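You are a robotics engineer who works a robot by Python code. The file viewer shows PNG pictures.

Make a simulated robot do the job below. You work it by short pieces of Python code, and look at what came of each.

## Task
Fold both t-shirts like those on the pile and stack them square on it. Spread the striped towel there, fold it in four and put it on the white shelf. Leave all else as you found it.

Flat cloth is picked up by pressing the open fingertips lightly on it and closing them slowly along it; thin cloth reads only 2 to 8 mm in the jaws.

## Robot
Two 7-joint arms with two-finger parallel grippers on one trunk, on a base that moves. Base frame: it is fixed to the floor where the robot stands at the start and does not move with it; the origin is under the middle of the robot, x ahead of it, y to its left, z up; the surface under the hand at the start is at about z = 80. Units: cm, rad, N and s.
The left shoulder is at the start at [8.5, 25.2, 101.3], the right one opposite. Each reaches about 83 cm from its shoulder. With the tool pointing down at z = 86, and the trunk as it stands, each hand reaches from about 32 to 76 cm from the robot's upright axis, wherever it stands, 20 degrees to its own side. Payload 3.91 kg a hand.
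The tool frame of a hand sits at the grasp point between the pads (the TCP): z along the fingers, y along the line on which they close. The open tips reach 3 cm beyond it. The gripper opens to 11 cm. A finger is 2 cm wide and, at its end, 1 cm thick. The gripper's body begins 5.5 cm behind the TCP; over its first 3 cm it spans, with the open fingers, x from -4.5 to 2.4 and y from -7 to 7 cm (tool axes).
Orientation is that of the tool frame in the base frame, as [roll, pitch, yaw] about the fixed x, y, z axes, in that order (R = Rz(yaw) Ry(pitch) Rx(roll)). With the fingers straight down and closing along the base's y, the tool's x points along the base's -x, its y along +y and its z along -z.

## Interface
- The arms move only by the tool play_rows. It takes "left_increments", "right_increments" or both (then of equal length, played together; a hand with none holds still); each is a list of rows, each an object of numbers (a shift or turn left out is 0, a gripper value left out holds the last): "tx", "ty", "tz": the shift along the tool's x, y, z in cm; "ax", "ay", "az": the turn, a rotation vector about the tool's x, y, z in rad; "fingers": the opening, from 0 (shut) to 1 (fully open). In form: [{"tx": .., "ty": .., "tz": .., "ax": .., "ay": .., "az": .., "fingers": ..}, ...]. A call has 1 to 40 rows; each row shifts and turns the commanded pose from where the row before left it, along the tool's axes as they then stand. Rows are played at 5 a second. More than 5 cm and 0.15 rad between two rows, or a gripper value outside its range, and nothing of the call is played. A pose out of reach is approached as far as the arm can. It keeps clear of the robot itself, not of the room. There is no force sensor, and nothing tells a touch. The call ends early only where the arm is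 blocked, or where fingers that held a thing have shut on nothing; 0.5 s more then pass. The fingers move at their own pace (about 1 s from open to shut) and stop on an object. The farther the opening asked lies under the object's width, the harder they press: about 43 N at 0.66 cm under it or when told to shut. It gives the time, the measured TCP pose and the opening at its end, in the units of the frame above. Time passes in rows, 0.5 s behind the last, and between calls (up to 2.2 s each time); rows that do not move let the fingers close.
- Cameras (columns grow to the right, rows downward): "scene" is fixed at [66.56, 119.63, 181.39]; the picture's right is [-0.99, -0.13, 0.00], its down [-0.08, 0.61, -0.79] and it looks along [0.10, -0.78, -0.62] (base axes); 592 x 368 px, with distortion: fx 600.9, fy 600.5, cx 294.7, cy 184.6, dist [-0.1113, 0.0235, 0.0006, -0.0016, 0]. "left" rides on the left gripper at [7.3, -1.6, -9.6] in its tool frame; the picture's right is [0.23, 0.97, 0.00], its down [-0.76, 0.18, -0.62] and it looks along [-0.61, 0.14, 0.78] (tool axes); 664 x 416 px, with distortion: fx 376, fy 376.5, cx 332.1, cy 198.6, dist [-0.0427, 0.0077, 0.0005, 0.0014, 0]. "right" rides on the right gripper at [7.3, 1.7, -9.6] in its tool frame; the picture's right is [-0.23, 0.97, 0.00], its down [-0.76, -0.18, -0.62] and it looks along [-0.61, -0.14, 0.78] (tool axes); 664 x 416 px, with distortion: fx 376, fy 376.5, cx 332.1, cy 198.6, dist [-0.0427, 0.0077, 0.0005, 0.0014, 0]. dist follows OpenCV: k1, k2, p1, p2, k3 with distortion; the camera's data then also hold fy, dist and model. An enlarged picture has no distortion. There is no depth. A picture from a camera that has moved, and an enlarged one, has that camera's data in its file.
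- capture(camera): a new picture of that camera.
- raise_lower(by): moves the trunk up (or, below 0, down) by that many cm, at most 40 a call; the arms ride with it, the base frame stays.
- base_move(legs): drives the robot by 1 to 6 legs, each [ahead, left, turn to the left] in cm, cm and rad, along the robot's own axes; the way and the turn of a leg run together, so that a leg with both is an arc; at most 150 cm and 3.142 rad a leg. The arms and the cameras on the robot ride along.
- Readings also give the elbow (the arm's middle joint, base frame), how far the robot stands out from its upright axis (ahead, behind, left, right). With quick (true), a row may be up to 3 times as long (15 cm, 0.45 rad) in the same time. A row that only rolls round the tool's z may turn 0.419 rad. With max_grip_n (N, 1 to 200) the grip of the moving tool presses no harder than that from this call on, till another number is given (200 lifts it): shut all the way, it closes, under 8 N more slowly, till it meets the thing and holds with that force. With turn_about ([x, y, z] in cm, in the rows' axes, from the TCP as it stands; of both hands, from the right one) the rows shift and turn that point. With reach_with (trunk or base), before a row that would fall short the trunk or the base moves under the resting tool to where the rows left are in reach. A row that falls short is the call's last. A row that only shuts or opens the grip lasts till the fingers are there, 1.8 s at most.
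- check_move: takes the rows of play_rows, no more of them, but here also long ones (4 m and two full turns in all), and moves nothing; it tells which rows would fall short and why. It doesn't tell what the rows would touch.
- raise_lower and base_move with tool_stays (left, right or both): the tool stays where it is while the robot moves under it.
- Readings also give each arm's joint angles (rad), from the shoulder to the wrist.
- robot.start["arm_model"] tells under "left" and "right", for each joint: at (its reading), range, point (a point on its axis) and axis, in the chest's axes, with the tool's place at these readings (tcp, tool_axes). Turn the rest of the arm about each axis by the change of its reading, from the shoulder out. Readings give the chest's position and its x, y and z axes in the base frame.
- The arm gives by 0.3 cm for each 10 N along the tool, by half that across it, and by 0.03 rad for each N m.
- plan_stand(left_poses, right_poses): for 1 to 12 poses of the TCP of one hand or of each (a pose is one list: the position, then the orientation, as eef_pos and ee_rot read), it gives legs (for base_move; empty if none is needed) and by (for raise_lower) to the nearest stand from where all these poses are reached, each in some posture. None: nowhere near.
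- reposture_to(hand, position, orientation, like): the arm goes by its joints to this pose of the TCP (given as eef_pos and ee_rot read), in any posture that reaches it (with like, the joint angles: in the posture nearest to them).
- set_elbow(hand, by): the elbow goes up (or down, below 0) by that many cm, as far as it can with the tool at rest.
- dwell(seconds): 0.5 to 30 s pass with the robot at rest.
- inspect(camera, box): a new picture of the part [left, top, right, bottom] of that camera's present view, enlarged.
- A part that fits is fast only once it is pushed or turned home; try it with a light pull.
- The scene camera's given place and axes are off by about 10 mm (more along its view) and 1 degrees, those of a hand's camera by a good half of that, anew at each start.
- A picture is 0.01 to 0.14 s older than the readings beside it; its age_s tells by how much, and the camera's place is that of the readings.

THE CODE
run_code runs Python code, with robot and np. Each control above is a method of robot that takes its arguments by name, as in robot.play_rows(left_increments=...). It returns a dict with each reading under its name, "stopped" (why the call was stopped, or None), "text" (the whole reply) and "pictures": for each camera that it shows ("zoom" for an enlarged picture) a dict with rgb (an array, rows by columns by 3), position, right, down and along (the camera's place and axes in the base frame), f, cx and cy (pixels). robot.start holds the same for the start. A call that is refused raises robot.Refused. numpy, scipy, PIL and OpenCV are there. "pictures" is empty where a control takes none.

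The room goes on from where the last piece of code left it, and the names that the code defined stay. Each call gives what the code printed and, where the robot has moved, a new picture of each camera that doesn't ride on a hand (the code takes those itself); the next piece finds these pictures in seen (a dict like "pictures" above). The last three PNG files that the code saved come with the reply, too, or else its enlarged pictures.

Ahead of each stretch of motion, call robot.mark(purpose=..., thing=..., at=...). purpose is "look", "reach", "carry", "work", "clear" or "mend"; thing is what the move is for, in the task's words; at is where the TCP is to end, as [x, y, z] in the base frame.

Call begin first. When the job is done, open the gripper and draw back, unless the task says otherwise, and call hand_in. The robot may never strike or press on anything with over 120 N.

Request:
begin()

```text
The code runs in /workdir/runs/start0.
clock: 0.0
left_eef_pos: [45.92, 24.84, 102.63]
left_ee_rot: [3.136, -0.007, 3.138]
left_opening: 11.0
left_joint angles: [2.763, 0.876, -1.681, 1.878, 2.033, -1.787, 1.026]
left_elbow: [28.41, 48.88, 114.0]
right_eef_pos: [57.37, -14.28, 102.18]
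right_ee_rot: [3.135, 0.002, 3.14]
right_opening: 11.0
right_joint angles: [2.651, 0.436, -1.705, 1.347, -1.169, 1.724, -2.225]
right_elbow: [36.7, -36.61, 115.2]
trunk travel left (down, up): [-27.3, 24.1]
robot x, y, heading: [0.17, -0.09, -0.002]
stands out: [63.0, 32.0, 56.0, 44.0]
chest position: [6.89, 0.01, 102.49]
chest axes: [[0.819, 0.0, -0.5737], [0.0, 1.0, 0.0], [0.5737, 0.0, 0.819]]
at 0 s; pictures: scene
```

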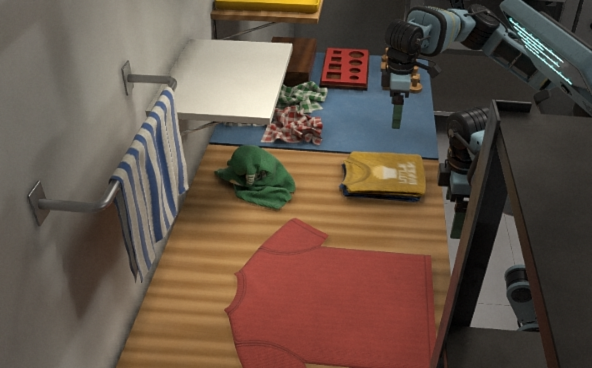

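```python
from PIL import Image
import cv2, json
print({k:(v if k not in('pictures',) else list(v)) for k,v in robot.start.items() if k!='text'})
def save(p,name,s=1):
    im=Image.fromarray(p['rgb'])
    if s!=1: im=im.resize((int(im.width*s),int(im.height*s)),Image.LANCZOS)
    im.save(name)
P={}
for c in ['scene','left','right']:
    r=robot.capture(camera=c); P[c]=r['pictures'][c]
    print(c,{k:v for k,v in P[c].items() if k!='rgb'})
    save(P[c],c+'.png',2)
```

```text
{'stopped': None, 'clock': 0.0, 'left_eef_pos': [45.92, 24.84, 102.63], 'left_ee_rot': [3.136, -0.007, 3.138], 'left_opening': 11.0, 'left_joint angles': [2.763, 0.876, -1.681, 1.878, 2.033, -1.787, 1.026], 'left_elbow': [28.41, 48.88, 114.0], 'right_eef_pos': [57.37, -14.28, 102.18], 'right_ee_rot': [3.135, 0.002, 3.14], 'right_opening': 11.0, 'right_joint angles': [2.651, 0.436, -1.705, 1.347, -1.169, 1.724, -2.225], 'right_elbow': [36.7, -36.61, 115.2], 'trunk travel left (down, up)': [-27.3, 24.1], 'robot x, y, heading': [0.17, -0.09, -0.002], 'stands out': [63.0, 32.0, 56.0, 44.0], 'chest position': [6.89, 0.01, 102.49], 'chest axes': [[0.819, 0.0, -0.5737], [0.0, 1.0, 0.0], [0.5737, 0.0, 0.819]], 'pictures': ['scene', 'right', 'left'], 'arm_model': {'left': {'at': [2.76233, 0.87685, -1.6804, 1.87832, 2.03401, -1.78634, 1.02625], 'range': [[-1.15192, 2.96706], [-0.40143, 2.56563], [-2.56563, 2.56563], [0.03491, 2.51327], [-2.86234, 2.86234], [-2.00713, 2.00713], [-3.00197, 3.00197]], 'point': [[2.0, 18.2, 0.0], [2.0, 25.2, 0.0], [4.36, 32.87, 5.93], [11.03, 48.87, 21.78], [14.96, 42.25, 28.59], [21.11, 24.73, 38.16], [24.23, 24.76, 33.63]], 'axis': [[0.0, -1.0, 0.0], [-0.929, 0.0, 0.3702], [-0.2368, -0.7687, -0.5942], [0.8923, 0.0699, -0.446], [-0.2947, 0.8387, -0.458], [-0.7047, -0.5145, -0.4886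], [-0.5674, -0.0048, 0.8234]], 'slides': [False, False, False, False, False, False, False], 'tcp': [31.89, 24.82, 22.52], 'tool_axes': [[-0.8234, 0.0042, -0.5674], [0.0007, 1.0, 0.0063], [0.5674, 0.0048, -0.8234]]}, 'right': {'at': [2.65063, 0.43668, -1.70501, 1.34652, -1.16937, 1.72456, -2.22529], 'range': [[-1.15192, 2.96706], [-0.40143, 2.56563], [-2.56563, 2.56563], [0.03491, 2.51327], [-2.86234, 2.86234], [-2.00713, 2.00713], [-3.00197, 3.00197]], 'point': [[2.0, -18.2, 0.0], [2.0, -25.2, 0.0], [6.27, -29.42, 7.98], [17.16, -36.58, 27.51], [22.16, -30.74, 34.33], [30.58, -14.41, 44.29], [33.74, -14.38, 39.79]], 'axis': [[0.0, -1.0, 0.0], [0.8819, 0.0, -0.4715], [0.4272, -0.4229, 0.7991], [-0.8473, 0.1213, 0.5171], [0.4027, 0.7815, 0.4765], [-0.6498, 0.6108, -0.4524], [0.5754, 0.0063, -0.8179]], 'slides': [False, False, False, False, False, False, False], 'tcp': [41.51, -14.29, 28.75], 'tool_axes': [[-0.8179, 0.0025, -0.5754], [-0.0016, 1.0, 0.0066], [0.5754, 0.0063, -0.8179]]}}}
scene {'position': array([ 66.56, 119.63, 181.39]), 'right': array([-0.9913, -0.1313,  0.    ]), 'down': array([-0.0808,  0.6103, -0.788 ]), 'along': array([ 0.1035, -0.7812, -0.6157]), 'f': 600.9, 'cx': 294.7, 'cy': 184.6, 'fy': 600.5, 'dist': array([-0.1113,  0.0235,  0.0006, -0.0016,  0.    ]), 'model': 'radial', 'age_s': 0.032}
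left {'position': array([ 38.67,  23.12, 112.25]), 'right': array([-0.2229,  0.9749,  0.0039]), 'down': array([0.7668, 0.1729, 0.6181]), 'along': array([ 0.6019,  0.1408, -0.786 ]), 'f': 376.0, 'cx': 332.1, 'cy': 198.6, 'fy': 376.5, 'dist': array([-0.0427,  0.0077,  0.0005,  0.0014,  0.    ]), 'model': 'radial', 'age_s': 0.049}
right {'position': array([ 49.95, -12.68, 111.79]), 'right': array([0.2299, 0.9732, 0.0044]), 'down': array([ 0.7595, -0.1822,  0.6246]), 'along': array([ 0.6086, -0.1402, -0.781 ]), 'f': 376.0, 'cx': 332.1, 'cy': 198.6, 'fy': 376.5, 'dist': array([-0.0427,  0.0077,  0.0005,  0.0014,  0.    ]), 'model': 'radial', 'age_s': 0.036}
at 0 s; pictures: scene.png, left.png, right.png
```

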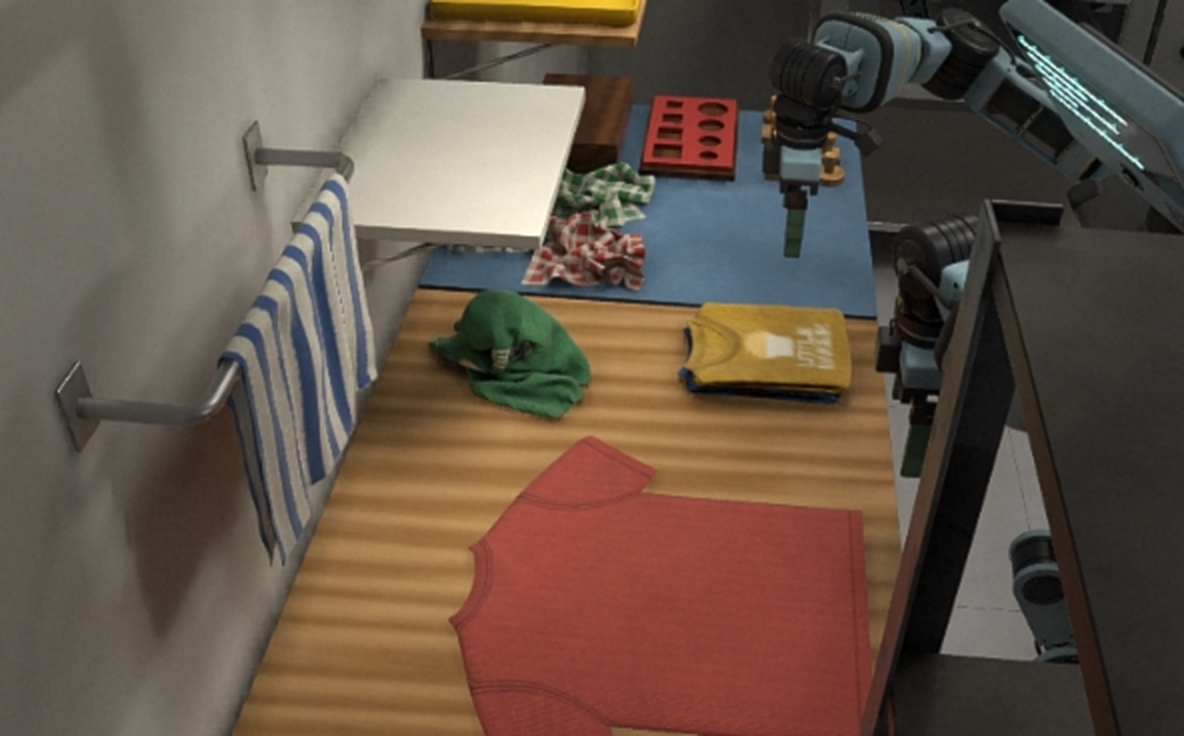

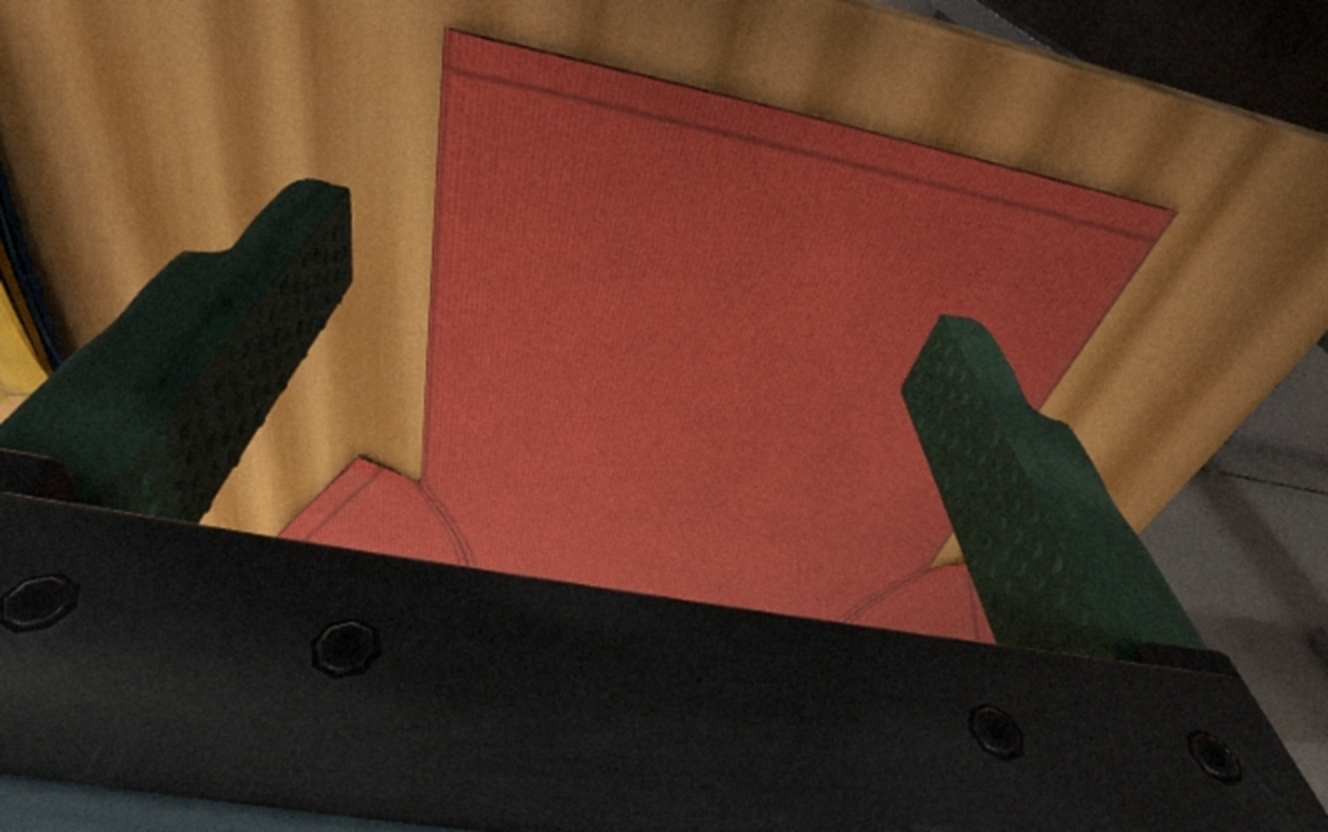

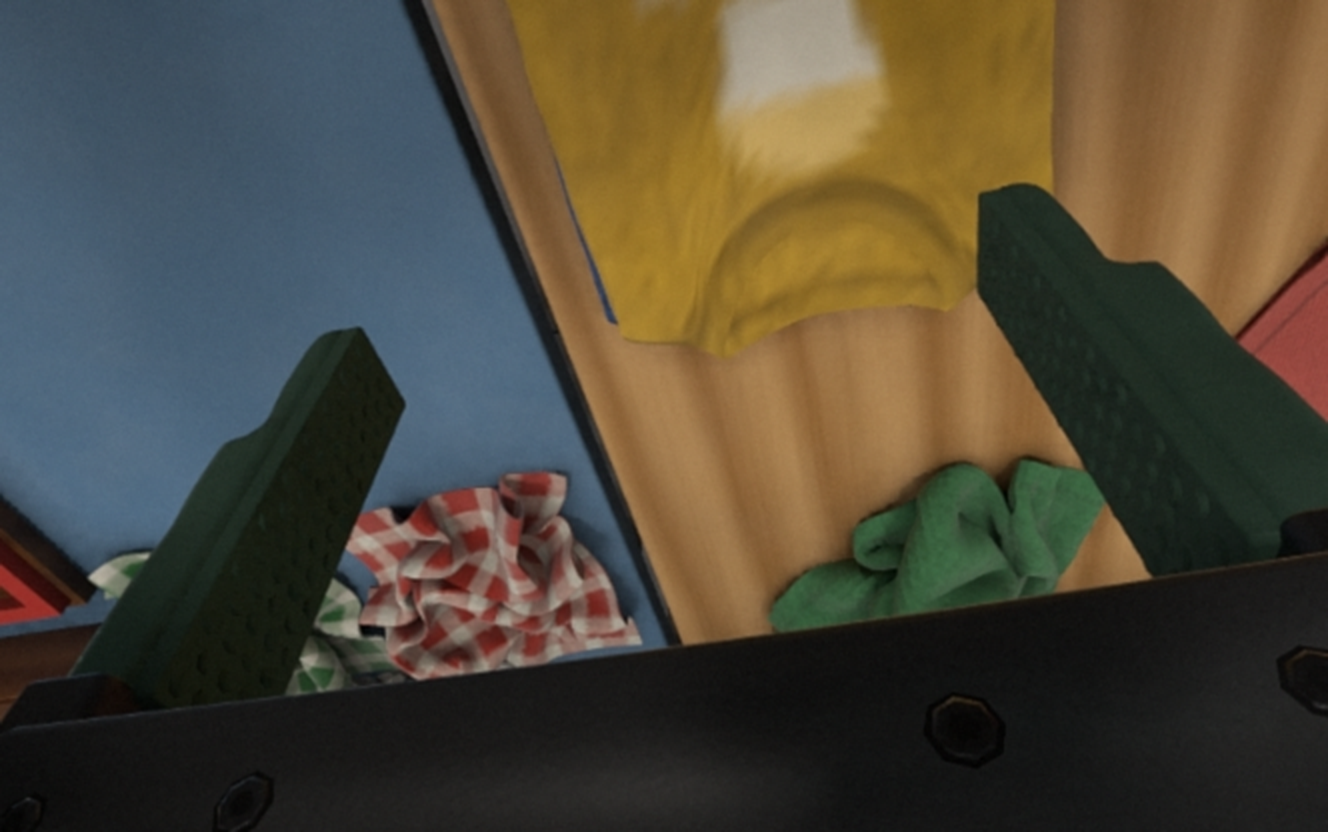

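```python
def zoom(cam,box,name):
    r=robot.inspect(camera=cam,box=box); p=r['pictures']['zoom']; save(p,name); return p
Z1=zoom('scene',[330,140,440,210],'z1.png')
print({k:v for k,v in Z1.items() if k!='rgb'},Z1['rgb'].shape)
Z2=zoom('scene',[200,135,320,220],'z2.png')
Z3=zoom('scene',[20,50,240,300],'z3.png')
```

```text
{'position': array([ 66.56, 119.63, 181.39]), 'right': array([-0.9913, -0.1313,  0.    ]), 'down': array([-0.0808,  0.6103, -0.788 ]), 'along': array([ 0.1035, -0.7812, -0.6157]), 'f': 3176.0, 'cx': -184.7, 'cy': 238.0, 'age_s': 0.032} (373, 592, 3)
at 0 s; pictures: z1.png, z2.png, z3.png
```

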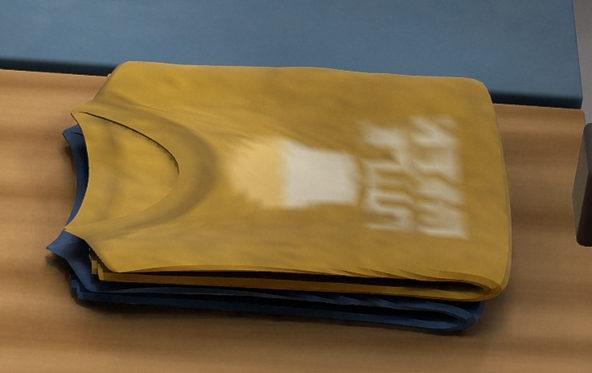

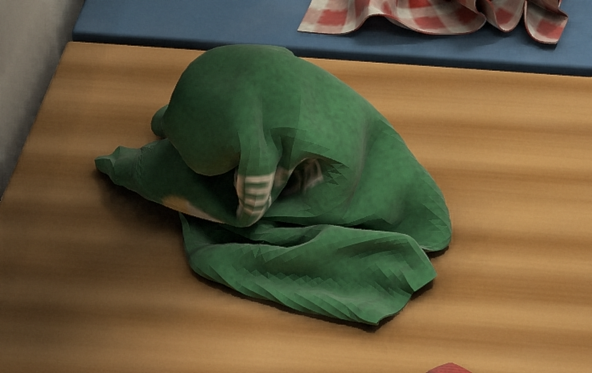

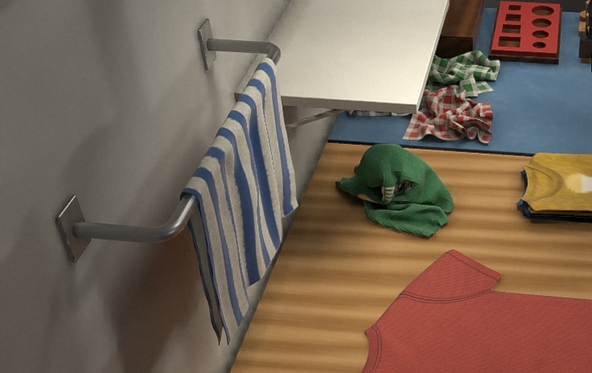

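```python
from scipy.spatial.transform import Rotation as Rot
from PIL import ImageDraw
def KD(p):
    K=np.array([[p['f'],0,p['cx']],[0,p.get('fy',p['f']),p['cy']],[0,0,1.]])
    D=np.array(p.get('dist',np.zeros(5)),float)
    return K,D
def CR(p): return np.array([p['right'],p['down'],p['along']],float)
def ray(p,u,v):
    K,D=KD(p)
    n=cv2.undistortPoints(np.array([[[u,v]]],float),K,D)[0,0]
    d=CR(p).T@np.array([n[0],n[1],1.]); return d/np.linalg.norm(d)
def bp(p,u,v,z=80):
    d=ray(p,u,v); o=np.array(p['position'],float); return o+d*(z-o[2])/d[2]
def proj(p,X):
    X=np.asarray(X,float).reshape(-1,3); K,D=KD(p)
    c=(X-np.array(p['position']))@CR(p).T
    x=c[:,0]/c[:,2]; y=c[:,1]/c[:,2]; r2=x*x+y*y
    k=1+D[0]*r2+D[1]*r2*r2
    xd=x*k+2*D[2]*x*y+D[3]*(r2+2*x*x); yd=y*k+D[2]*(r2+2*y*y)+2*D[3]*x*y
    uv=np.stack([K[0,0]*xd+K[0,2],K[1,1]*yd+K[1,2]],1)
    uv[(c[:,2]<=0)|(r2>2.5)]=-1e4
    return uv
def tri(obs):
    A=np.zeros((3,3));b=np.zeros(3)
    for p,u,v in obs:
        d=ray(p,u,v);M=np.eye(3)-np.outer(d,d);A+=M;b+=M@np.array(p['position'])
    X=np.linalg.solve(A,b)
    return X,[float(np.linalg.norm(np.cross(X-np.array(p['position']),ray(p,u,v)))) for p,u,v in obs]
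def ortho(p,name=None,z=80,xr=(35,120),yr=(-35,85),s=8,grid=True,marks=()):
    # up = +x, left = +y
    W=int((yr[1]-yr[0])*s);H=int((xr[1]-xr[0])*s)
    jj,ii=np.meshgrid(np.arange(W),np.arange(H))
    X=np.stack([xr[1]-ii/s,yr[1]-jj/s,np.full(ii.shape,z)],-1).reshape(-1,3)
    uv=proj(p,X).reshape(H,W,2).astype(np.float32)
    im=cv2.remap(p['rgb'],uv[...,0],uv[...,1],cv2.INTER_CUBIC)
    raw=im.copy()
    if name:
        I=Image.fromarray(im);d=ImageDraw.Draw(I,'RGBA')
        if grid:
            for x in range(int(np.ceil(xr[0]/10)*10),int(xr[1])+1,10):
                d.line([(0,(xr[1]-x)*s),(W,(xr[1]-x)*s)],fill=(255,255,255,80));d.text((2,(xr[1]-x)*s),str(x),fill=(0,255,255,255))
            for y in range(int(np.ceil(yr[0]/10)*10),int(yr[1])+1,10):
                d.line([((yr[1]-y)*s,0),((yr[1]-y)*s,H)],fill=(255,255,255,80));d.text(((yr[1]-y)*s+2,2),str(y),fill=(0,255,255,255))
        for m in marks:
            u=(yr[1]-m[1])*s;v=(xr[1]-m[0])*s; d.ellipse([u-4,v-4,u+4,v+4],outline=(0,255,255,255))
        I.save(name)
    return raw
ortho(P['scene'],'o1.png');ortho(P['left'],'o2.png');ortho(P['right'],'o3.png')
np.set_printoptions(precision=2,suppress=True)
print('hemR',tri([(P['scene'],862/2,511/2),(P['left'],447/2,28/2)]))
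print('pitR',tri([(P['scene'],645/2,491/2),(P['left'],420/2,481/2)]))
print('sleeveR',tri([(P['scene'],656/2,468/2),(P['left'],361/2,457/2)]))
print('pitL',tri([(P['scene'],611/2,727/2),(P['left'],931/2,568/2)]))
```

```text
hemR (array([47.32, 16.27, 81.58]), [0.7076217058371703, 0.7076217058371558])
pitR (array([73.27, 15.51, 80.5 ]), [0.8353137685678337, 0.8353137685678788])
sleeveR (array([72.18, 11.87, 80.69]), [1.1231163283796424, 1.12311632837966])
pitL (array([73.46, 49.02, 80.6 ]), [0.4068787473395709, 0.40687874733958546])
at 0 s; pictures: o1.png, o2.png, o3.png
```

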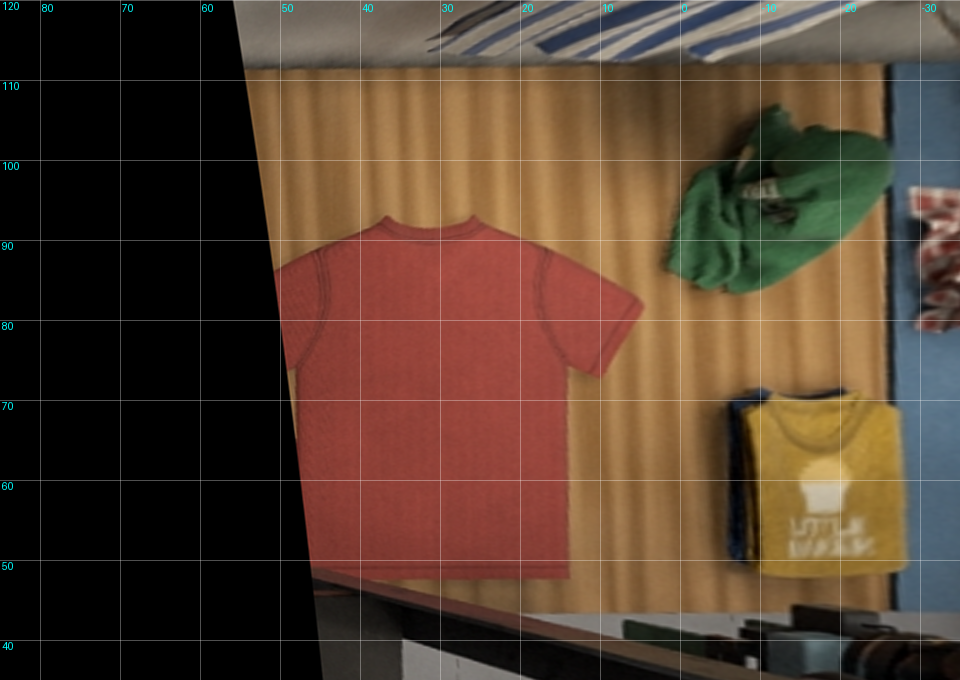

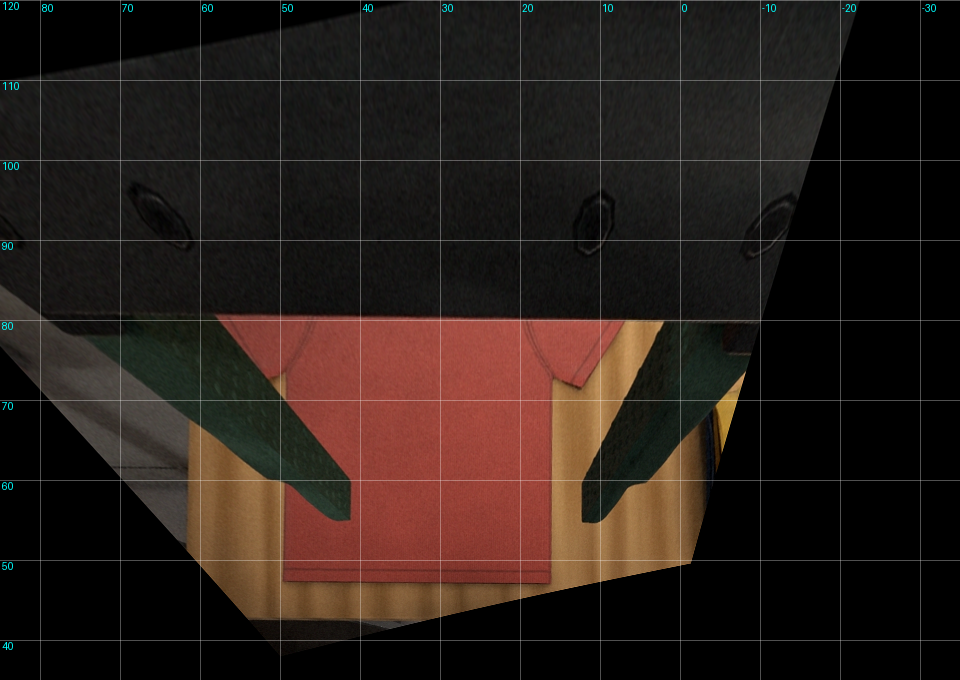

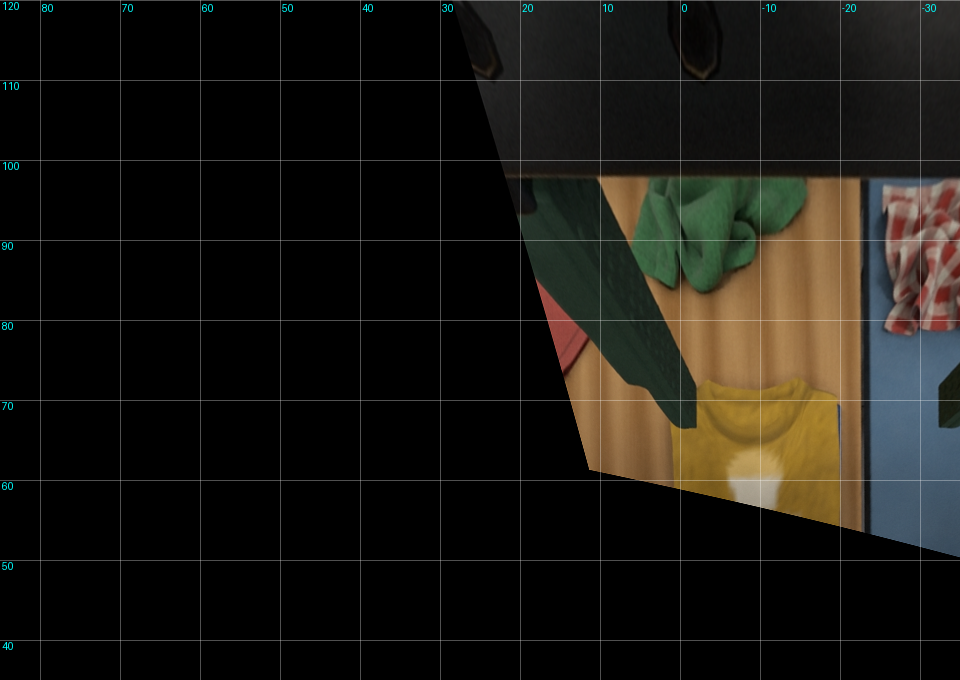

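```python
Za=zoom('scene',[400,60,592,368],'z1.png')
Zb=zoom('left',[400,0,664,416],'z2.png')
im=(np.clip((P['scene']['rgb']/255.)**0.5,0,1)*255).astype(np.uint8)
Image.fromarray(im).resize((1480,920),Image.LANCZOS).save('z3.png')
im=np.array(Image.open('z2.png'));Image.fromarray((np.clip((im/255.)**0.5,0,1)*255).astype(np.uint8)).resize((im.shape[1]*2,im.shape[0]*2)).save('z2.png')
```

```text
at 0 s; pictures: z1.png, z3.png, z2.png
```

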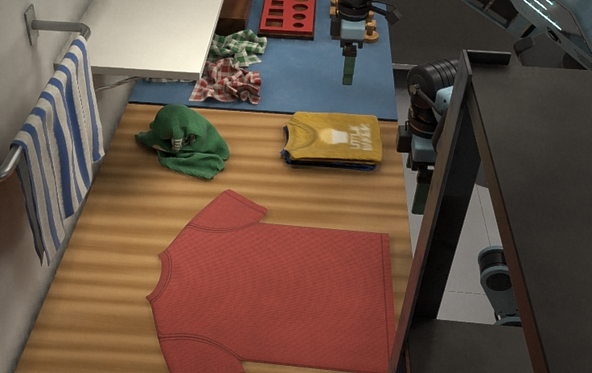

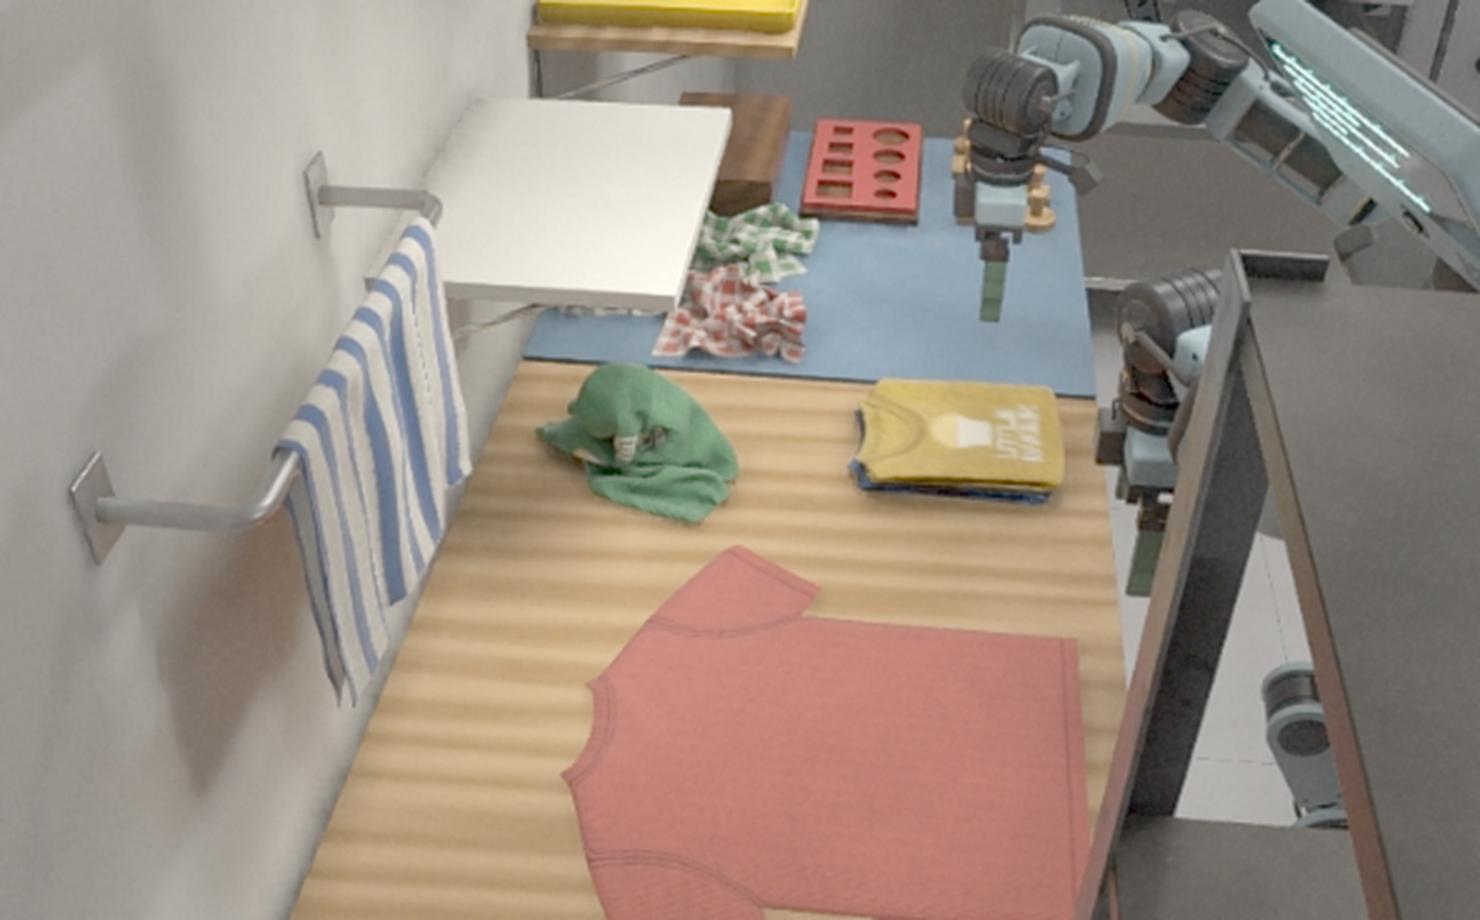

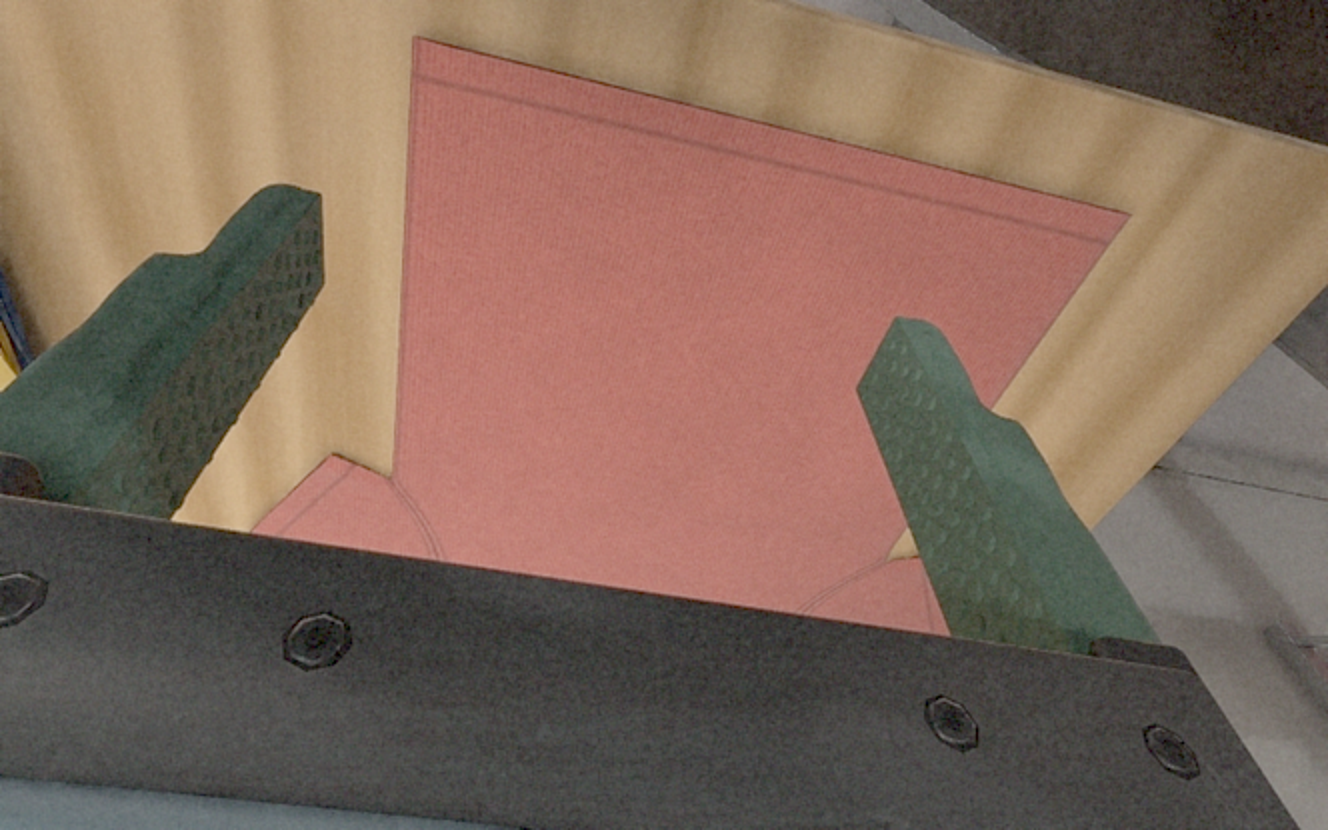

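```python
im=(np.clip((P['left']['rgb']/255.)**0.5,0,1)*255).astype(np.uint8)
Image.fromarray(im[:, 400:]).resize((264*3,416*3),Image.LANCZOS).save('z2.png')
for z in (0,5,10,15,30):
    print(z,[bp(P['left'],u/2,v/2,z) for u,v in [(965,0),(1080,58),(1326,380),(1290,355)]])
for z in (120,130,140,150,160,170):
    print(z,[bp(P['scene'],u/2.5,v/2.5,z) for u,v in [(1232,250),(1245,285),(1478,295),(1328,256),(1375,918)]])
for z in (80,90,100,110,120,130):
    print(z,[bp(P['scene'],u/2.5,v/2.5,z) for u,v in [(1125,815),(1340,828)]])
```

```text
0 [array([48.69, 67.78,  0.  ]), array([51.7 , 87.27,  0.  ]), array([ 92.48, 166.38,   0.  ]), array([ 89.09, 155.01,   0.  ])]
5 [array([48.24, 65.79,  5.  ]), array([51.12, 84.41,  5.  ]), array([ 90.08, 160.  ,   5.  ]), array([ 86.84, 149.14,   5.  ])]
10 [array([47.79, 63.8 , 10.  ]), array([50.54, 81.55, 10.  ]), array([ 87.69, 153.62,  10.  ]), array([ 84.59, 143.26,  10.  ])]
15 [array([47.35, 61.81, 15.  ]), array([49.96, 78.69, 15.  ]), array([ 85.29, 147.24,  15.  ]), array([ 82.35, 137.39,  15.  ])]
30 [array([46.01, 55.84, 30.  ]), array([48.22, 70.12, 30.  ]), array([ 78.1 , 128.09,  30.  ]), array([ 75.61, 119.76,  30.  ])]
120 [array([ 40.05,   8.22, 120.  ]), array([ 39.75,  13.77, 120.  ]), array([ 20.74,  12.38, 120.  ]), array([ 32.07,   7.96, 120.  ]), array([ 41.15,  73.58, 120.  ])]
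130 [array([ 44.37,  26.37, 130.  ]), array([ 44.12,  31.02, 130.  ]), array([ 28.21,  29.85, 130.  ]), array([ 37.69,  26.15, 130.  ]), array([ 45.29,  81.08, 130.  ])]
140 [array([ 48.69,  44.52, 140.  ]), array([ 48.49,  48.26, 140.  ]), array([ 35.67,  47.32, 140.  ]), array([ 43.31,  44.34, 140.  ]), array([ 49.43,  88.58, 140.  ])]
150 [array([ 53.01,  62.66, 150.  ]), array([ 52.85,  65.5 , 150.  ]), array([ 43.13,  64.79, 150.  ]), array([ 48.93,  62.53, 150.  ]), array([ 53.57,  96.08, 150.  ])]
160 [array([ 57.32,  80.81, 160.  ]), array([ 57.22,  82.75, 160.  ]), array([ 50.6 ,  82.26, 160.  ]), array([ 54.54,  80.72, 160.  ]), array([ 57.71, 103.58, 160.  ])]
170 [array([ 61.64,  98.96, 170.  ]), array([ 61.59,  99.99, 170.  ]), array([ 58.06,  99.73, 170.  ]), array([ 60.16,  98.91, 170.  ]), array([ 61.85, 111.09, 170.  ])]
80 [array([44.38, 35.13, 80.  ]), array([25.95, 34.51, 80.  ])]
90 [array([46.56, 43.47, 90.  ]), array([29.95, 42.91, 90.  ])]
100 [array([ 48.75,  51.8 , 100.  ]), array([ 33.96,  51.3 , 100.  ])]
110 [array([ 50.94,  60.14, 110.  ]), array([ 37.96,  59.7 , 110.  ])]
120 [array([ 53.13,  68.47, 120.  ]), array([ 41.97,  68.09, 120.  ])]
130 [array([ 55.32,  76.8 , 130.  ]), array([ 45.98,  76.49, 130.  ])]
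at 0 s; pictures: z2.png
```

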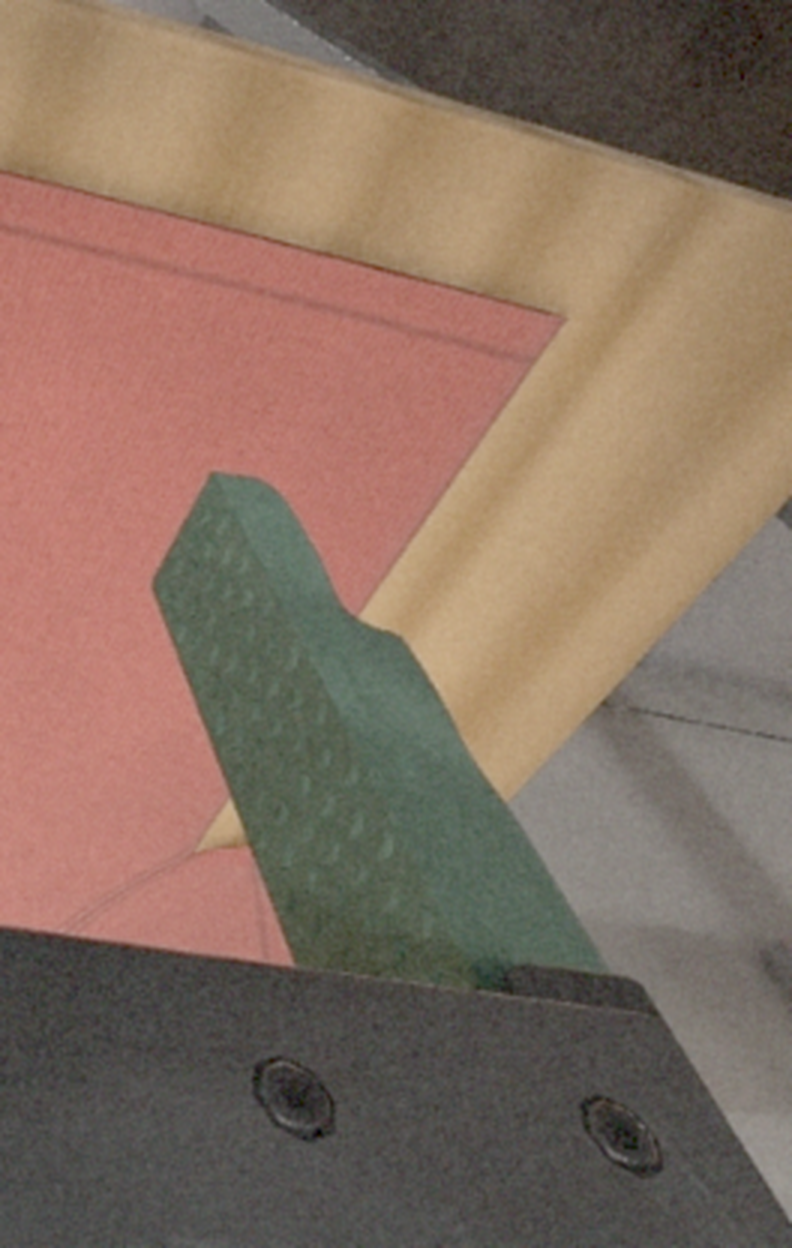

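```python
from scipy.optimize import least_squares
def bpx(p,u,v,x):
    d=ray(p,u,v); o=np.array(p['position'],float); return o+d*(x-o[0])/d[0]
S=P['scene']
print('plates',bpx(S,97/2.5,508/2.5,112.5),bpx(S,316/2.5,194/2.5,112.5))
print('shelf back',bpx(S,367/2.5,277/2.5,112.5),bpx(S,477/2.5,98/2.5,112.5))
for z in (100,105,110): print(z,[bp(S,u/2.5,v/2.5,z) for u,v in [(675,296),(732,108),(477,98),(367,277)]])
def down(x,y,z,yaw=0): return [x,y,z,np.pi,0,np.pi+yaw]
for L,Rr in [([down(85,50,83)],[down(48,49,83)]),([down(48,49,83)],[down(85,50,83)]),([down(48,16,83)],[down(85,12,83)]),([down(85,12,83)],[down(48,16,83)]),([down(92,42,83)],[down(92,23,83)]),([down(105,20,115)],[down(105,-10,115)])]:
    r=robot.plan_stand(left_poses=L,right_poses=Rr); print(r['text'])
```

```text
plates [112.5   58.62 125.97] [112.5   21.24 126.83]
shelf back [112.5   14.24 115.15] [112.5  -21.14 115.78]
100 [array([ 90.15, -10.18, 100.  ]), array([ 90.42, -55.98, 100.  ]), array([123.55, -54.99, 100.  ]), array([123.01,  -9.87, 100.  ])]
105 [array([ 88.7,  -2.2, 105. ]), array([ 88.95, -45.19, 105.  ]), array([120.05, -44.26, 105.  ]), array([119.54,  -1.91, 105.  ])]
110 [array([ 87.25,   5.77, 110.  ]), array([ 87.48, -34.41, 110.  ]), array([116.54, -33.53, 110.  ]), array([116.07,   6.04, 110.  ])]
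legs: [[30.0, 30.0, 0.0], [0.0, 0.0, 0.262]]
by: 10.0
legs: [[22.5, 22.5, 0.0], [0.0, 0.0, 1.047]]
by: 0.0
legs: [[22.5, 15.0, 0.0], [0.0, 0.0, 0.262]]
by: 0.0
legs: [[22.5, 22.5, 0.0], [0.0, 0.0, -0.524]]
by: 0.0
legs: [[37.5, 22.5, 0.0]]
by: 10.0
legs: None
by: None
at 0 s; pictures: scene
```

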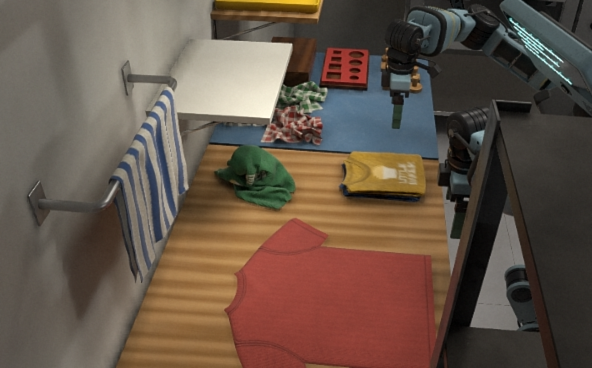

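```python
for z in (10,20,30,40): print(z,bp(S,517,285,z))
for L in ([down(100,25,83)],[down(105,25,83)],[down(110,25,83)],[down(120,25,83)],[down(30,110,95)],[down(-110,0,95)],[down(20,-120,95)],[down(105,25,115)]):
    r=robot.plan_stand(left_poses=L); print(L[0][:3],r['text'].replace('\n',' '))
r=robot.check_move(left_increments=[{'tx':-40,'ty':0,'tz':19}]); print(r['text'])
r=robot.check_move(left_increments=[{'tx':-25,'ty':0,'tz':19}]); print(r)
Zc=zoom('scene',[480,240,560,340],'z1.png')
```

```text
10 [  1.54 -46.46  10.  ]
20 [  5.33 -36.77  20.  ]
30 [  9.12 -27.08  30.  ]
40 [ 12.92 -17.39  40.  ]
[100, 25, 83] legs: [[30.0, 7.5, 0.0], [0.0, 0.0, -0.524]] by: 10.0
[105, 25, 83] legs: [[30.0, 7.5, 0.0], [0.0, 0.0, -0.524]] by: 10.0
[110, 25, 83] legs: [[37.5, 15.0, 0.0], [0.0, 0.0, -0.524]] by: 20.0
[120, 25, 83] legs: None by: None
[30, 110, 95] legs: [[22.5, 30.0, 0.0]] by: 10.0
[-110, 0, 95] legs: None by: None
[20, -120, 95] legs: [[-15.0, -105.0, 0.0]] by: 0.0
[105, 25, 115] legs: [[37.5, 15.0, 0.0], [0.0, 0.0, -0.524]] by: 20.0
left hand would fall short: row 1 (row 1: the arm is stretched; short by 15.1 cm and 0.0 rad; no clear posture reaches the last pose from here; it does with the base 20.0 cm ahead and 0.0 to the left; with reach_with the robot looks for a place from which the rows are in reach)
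{'stopped': None, 'text': 'every row is in reach', 'every row is in reach': '', 'pictures': {}}
at 0 s; pictures: scene, z1.png
```

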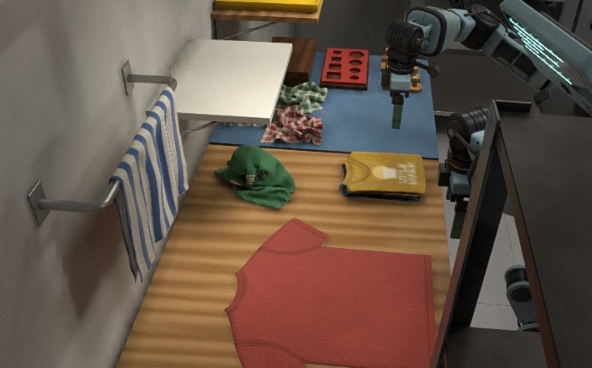

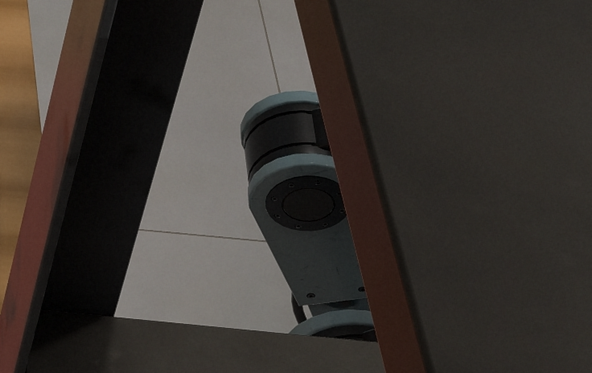

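```python
AM=robot.start['arm_model']
def rotm(a,t):
    a=np.asarray(a,float);a=a/np.linalg.norm(a)
    Kx=np.array([[0,-a[2],a[1]],[a[2],0,-a[0]],[-a[1],a[0],0]])
    return np.eye(3)+np.sin(t)*Kx+(1-np.cos(t))*Kx@Kx
def fk(h,q):
    m=AM[h];R=np.eye(3);t=np.zeros(3);pts=[];axs=[]
    for i in range(7):
        p=np.array(m['point'][i]);a=np.array(m['axis'][i])
        pts.append(R@p+t);axs.append(R@a)
        Ri=rotm(a,q[i]-m['at'][i]); t=t+R@(p-Ri@p);R=R@Ri
    return R@np.array(m['tcp'])+t,R@np.array(m['tool_axes']).T,np.array(pts),np.array(axs)
def chest_for(x,y,hd,bow=0.611,cx=6.72,cz=102.49):
    Rz=rotm([0,0,1],hd);return np.array([x,y,0])+Rz@np.array([cx,0,cz]),Rz@rotm([0,1,0],bow)
def ik(h,pos,R,ch,q0,it=60,qn=None,kn=0.0):
    c,C=ch;pl=C.T@(np.array(pos,float)-c);Rl=C.T@R
    rg=np.array(AM[h]['range']);q=np.array(q0,float)
    for k in range(it):
        p,Rt,pts,axs=fk(h,q)
        e=np.r_[(pl-p)/30,Rot.from_matrix(Rl@Rt.T).as_rotvec()]
        if np.abs(e).max()<5e-4 and (kn==0 or k>25):break
        J=np.vstack([np.cross(axs,p-pts).T/30,axs.T])
        w=np.ones(7)
        for _ in range(2):
            Jw=J*w;dq=w*(Jw.T@np.linalg.solve(Jw@Jw.T+1e-3*np.eye(6),e))
            bad=((q+dq<rg[:,0]+.02)&(dq<0))|((q+dq>rg[:,1]-.02)&(dq>0))
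            if not bad.any():break
            w[bad]=0.05
        if kn: 
            N=np.eye(7)-np.linalg.pinv(J)@J;dq=dq+kn*N@(qn-q)
        s=np.abs(dq).max()
        if s>0.3:dq*=0.3/s
        q=np.clip(q+dq,rg[:,0]+.02,rg[:,1]-.02)
    p,Rt,pts,axs=fk(h,q)
    err=np.linalg.norm(pl-p)+30*np.linalg.norm(Rot.from_matrix(Rl@Rt.T).as_rotvec())
    return q,err,pts@C.T+c
R0=np.diag([-1.,1,-1])
def ori(yaw=0,pitch=0,roll=0):
    """deg. yaw about z (ccw); pitch>0: fingers point away (along the yawed x); roll>0: fingers point to the yawed left"""
    return rotm([0,0,1],np.radians(yaw))@rotm([1,0,0],np.radians(roll))@rotm([0,1,0],-np.radians(pitch))@R0
st=robot.start
ch0=(np.array(st['chest position']),np.array(st['chest axes']).T)
for h in ('left','right'):
    p,R,pts,_=fk(h,st[h+'_joint angles']);print(ch0[1]@p+ch0[0],pts@ch0[1].T+ch0[0])
print(ori(0,30,0)[:,2],ori(0,0,30)[:,2])
def tcp(tip,R): return np.array(tip,float)-3*R[:,2]
Q0={h:np.array(st[h+'_joint angles']) for h in('left','right')}
def test(stand,seq):
    ch=chest_for(stand[0],stand[1],np.radians(stand[2]));q=dict(Q0)
    for h,tip,o in seq:
        R=ori(*o);q[h],e,pts=ik(h,tcp(tip,R),R,ch,q[h])
        print(' ',h,tip,o,'err %.1f'%e,'elbow',pts[3],'q',q[h])
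for stand in [(22,5,35),(25,8,45),(20,10,30)]:
    print(stand)
    test(stand,[('left',(49,17,80),(0,0,0)),('left',(49,30,81),(0,0,-30)),('left',(49,49,80),(0,0,0)),('left',(49,36,81),(0,0,30)),
      ('right',(79,9,80),(20,10,0)),('right',(79,38,81),(20,20,-20)),('right',(79,57,80),(65,35,0)),('right',(79,28,81),(45,20,20))])
```

```text
[ 45.94  24.83 102.65] [[  8.53  18.21 101.34]
 [  8.53  25.21 101.34]
 [ 13.87  32.87 104.85]
 [ 28.43  48.86 114.02]
 [ 35.55  42.24 117.34]
 [ 46.07  24.71 121.64]
 [ 46.03  24.75 116.14]]
[ 57.36 -14.23 102.23] [[  8.53 -18.19 101.34]
 [  8.53 -25.19 101.34]
 [ 16.6  -29.4  105.43]
 [ 36.73 -36.55 115.19]
 [ 44.73 -30.7  117.91]
 [ 57.32 -14.35 121.23]
 [ 57.33 -14.32 115.73]]
[ 0.5   0.   -0.87] [ 0.    0.5  -0.87]
(22, 5, 35)
  left (49, 17, 80) (0, 0, 0) err 0.0 elbow [ 42.33  45.51 111.75] q [ 2.52 -0.02 -1.77  2.1   1.77 -1.23  1.44]
  left (49, 30, 81) (0, 0, -30) err 0.0 elbow [ 26.28  61.56 103.8 ] q [ 2.29  0.68 -1.73  2.13  1.98 -1.08  0.71]
  left (49, 49, 80) (0, 0, 0) err 0.0 elbow [ 21.74  62.49 107.24] q [ 2.46  0.81 -1.89  2.02  1.69 -1.39  0.56]
  left (49, 36, 81) (0, 0, 30) err 0.0 elbow [ 38.17  51.26 112.17] q [ 2.54  0.19 -1.92  2.18  1.58 -1.65  1.31]
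  right (79, 9, 80) (20, 10, 0) err 0.0 elbow [ 74.08 -22.79 106.44] q [ 2.51  1.05 -1.96  2.1  -1.65  1.36 -1.83]
  right (79, 38, 81) (20, 20, -20) err 0.0 elbow [ 67.36  11.82 106.2 ] q [ 2.36 -0.06 -1.96  1.   -1.64  1.56 -1.91]
  right (79, 57, 80) (65, 35, 0) err 0.1 elbow [61.33 17.24 99.88] q [ 2.15 -0.3  -1.69  0.35 -1.57  0.89 -2.98]
  right (79, 28, 81) (45, 20, 20) err 0.0 elbow [ 75.79 -11.82 109.07] q [ 2.52  0.7  -2.07  1.76 -1.38  0.78 -2.28]
(25, 8, 45)
  left (49, 17, 80) (0, 0, 0) err 0.0 elbow [ 41.64  45.12 112.39] q [ 2.55 -0.24 -1.72  2.03  1.8  -1.2   1.42]
  left (49, 30, 81) (0, 0, -30) err 0.0 elbow [ 26.8   62.09 103.92] q [ 2.28  0.45 -1.71  2.1   1.98 -1.06  0.73]
  left (49, 49, 80) (0, 0, 0) err 0.0 elbow [ 22.3   63.03 108.53] q [ 2.46  0.57 -1.87  1.99  1.72 -1.34  0.58]
  left (49, 36, 81) (0, 0, 30) err 0.0 elbow [ 37.89  50.27 113.9 ] q [ 2.6  -0.05 -1.89  2.12  1.63 -1.59  1.3 ]
  right (79, 9, 80) (20, 10, 0) err 0.0 elbow [ 76.01 -23.16 102.51] q [ 2.6   1.48 -1.99  2.39 -1.72  1.5  -1.79]
  right (79, 38, 81) (20, 20, -20) err 0.0 elbow [ 76.49  13.16 108.7 ] q [ 2.45  0.31 -1.98  1.52 -1.65  1.61 -1.6 ]
  right (79, 57, 80) (65, 35, 0) err 0.0 elbow [ 75.98  15.28 103.6 ] q [ 2.27  0.26 -1.84  1.25 -1.84  0.9  -2.34]
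  right (79, 28, 81) (45, 20, 20) err 0.0 elbow [ 80.82 -12.97 103.42] q [ 2.35  1.15 -1.8   2.11 -1.66  0.99 -2.09]
(20, 10, 30)
  left (49, 17, 80) (0, 0, 0) err 0.0 elbow [ 44.72  45.89 111.99] q [ 2.53 -0.11 -1.77  2.02  1.8  -1.22  1.52]
  left (49, 30, 81) (0, 0, -30) err 0.0 elbow [ 30.44  65.28 104.37] q [ 2.31  0.64 -1.75  2.19  1.91 -1.    0.9 ]
  left (49, 49, 80) (0, 0, 0) err 0.0 elbow [ 24.76  67.13 108.03] q [ 2.49  0.8  -1.91  2.11  1.7  -1.36  0.74]
  left (49, 36, 81) (0, 0, 30) err 0.0 elbow [ 41.55  52.06 112.93] q [ 2.57  0.1  -1.92  2.14  1.67 -1.64  1.42]
  right (79, 9, 80) (20, 10, 0) err 0.0 elbow [ 69.49 -22.29 106.07] q [ 2.49  1.05 -1.94  2.04 -1.64  1.35 -1.99]
  right (79, 38, 81) (20, 20, -20) err 0.0 elbow [ 66.39  11.97 106.52] q [ 2.37 -0.03 -1.94  1.09 -1.67  1.54 -1.93]
  right (79, 57, 80) (65, 35, 0) err 0.0 elbow [ 62.54  16.84 100.2 ] q [ 2.16 -0.21 -1.68  0.57 -1.61  0.89 -2.93]
  right (79, 28, 81) (45, 20, 20) err 0.0 elbow [ 72.87 -12.64 101.04] q [ 2.17  0.76 -1.58  1.72 -1.55  1.06 -2.39]
at 0 s; pictures: none, as the robot has not moved
```

```python
def gam(name,g=0.5,s=2):
    im=np.array(Image.open(name));Image.fromarray((np.clip((im/255.)**g,0,1)*255).astype(np.uint8)).resize((im.shape[1]*s,im.shape[0]*s),Image.LANCZOS).save(name)
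Za=zoom('left',[440,0,664,140],'z1.png');gam('z1.png',0.45)
Zb=zoom('left',[540,140,664,350],'z2.png');gam('z2.png',0.6)
Zc=zoom('scene',[350,60,500,250],'z3.png');gam('z3.png',0.7)
```

```text
at 0 s; pictures: z1.png, z2.png, z3.png
```

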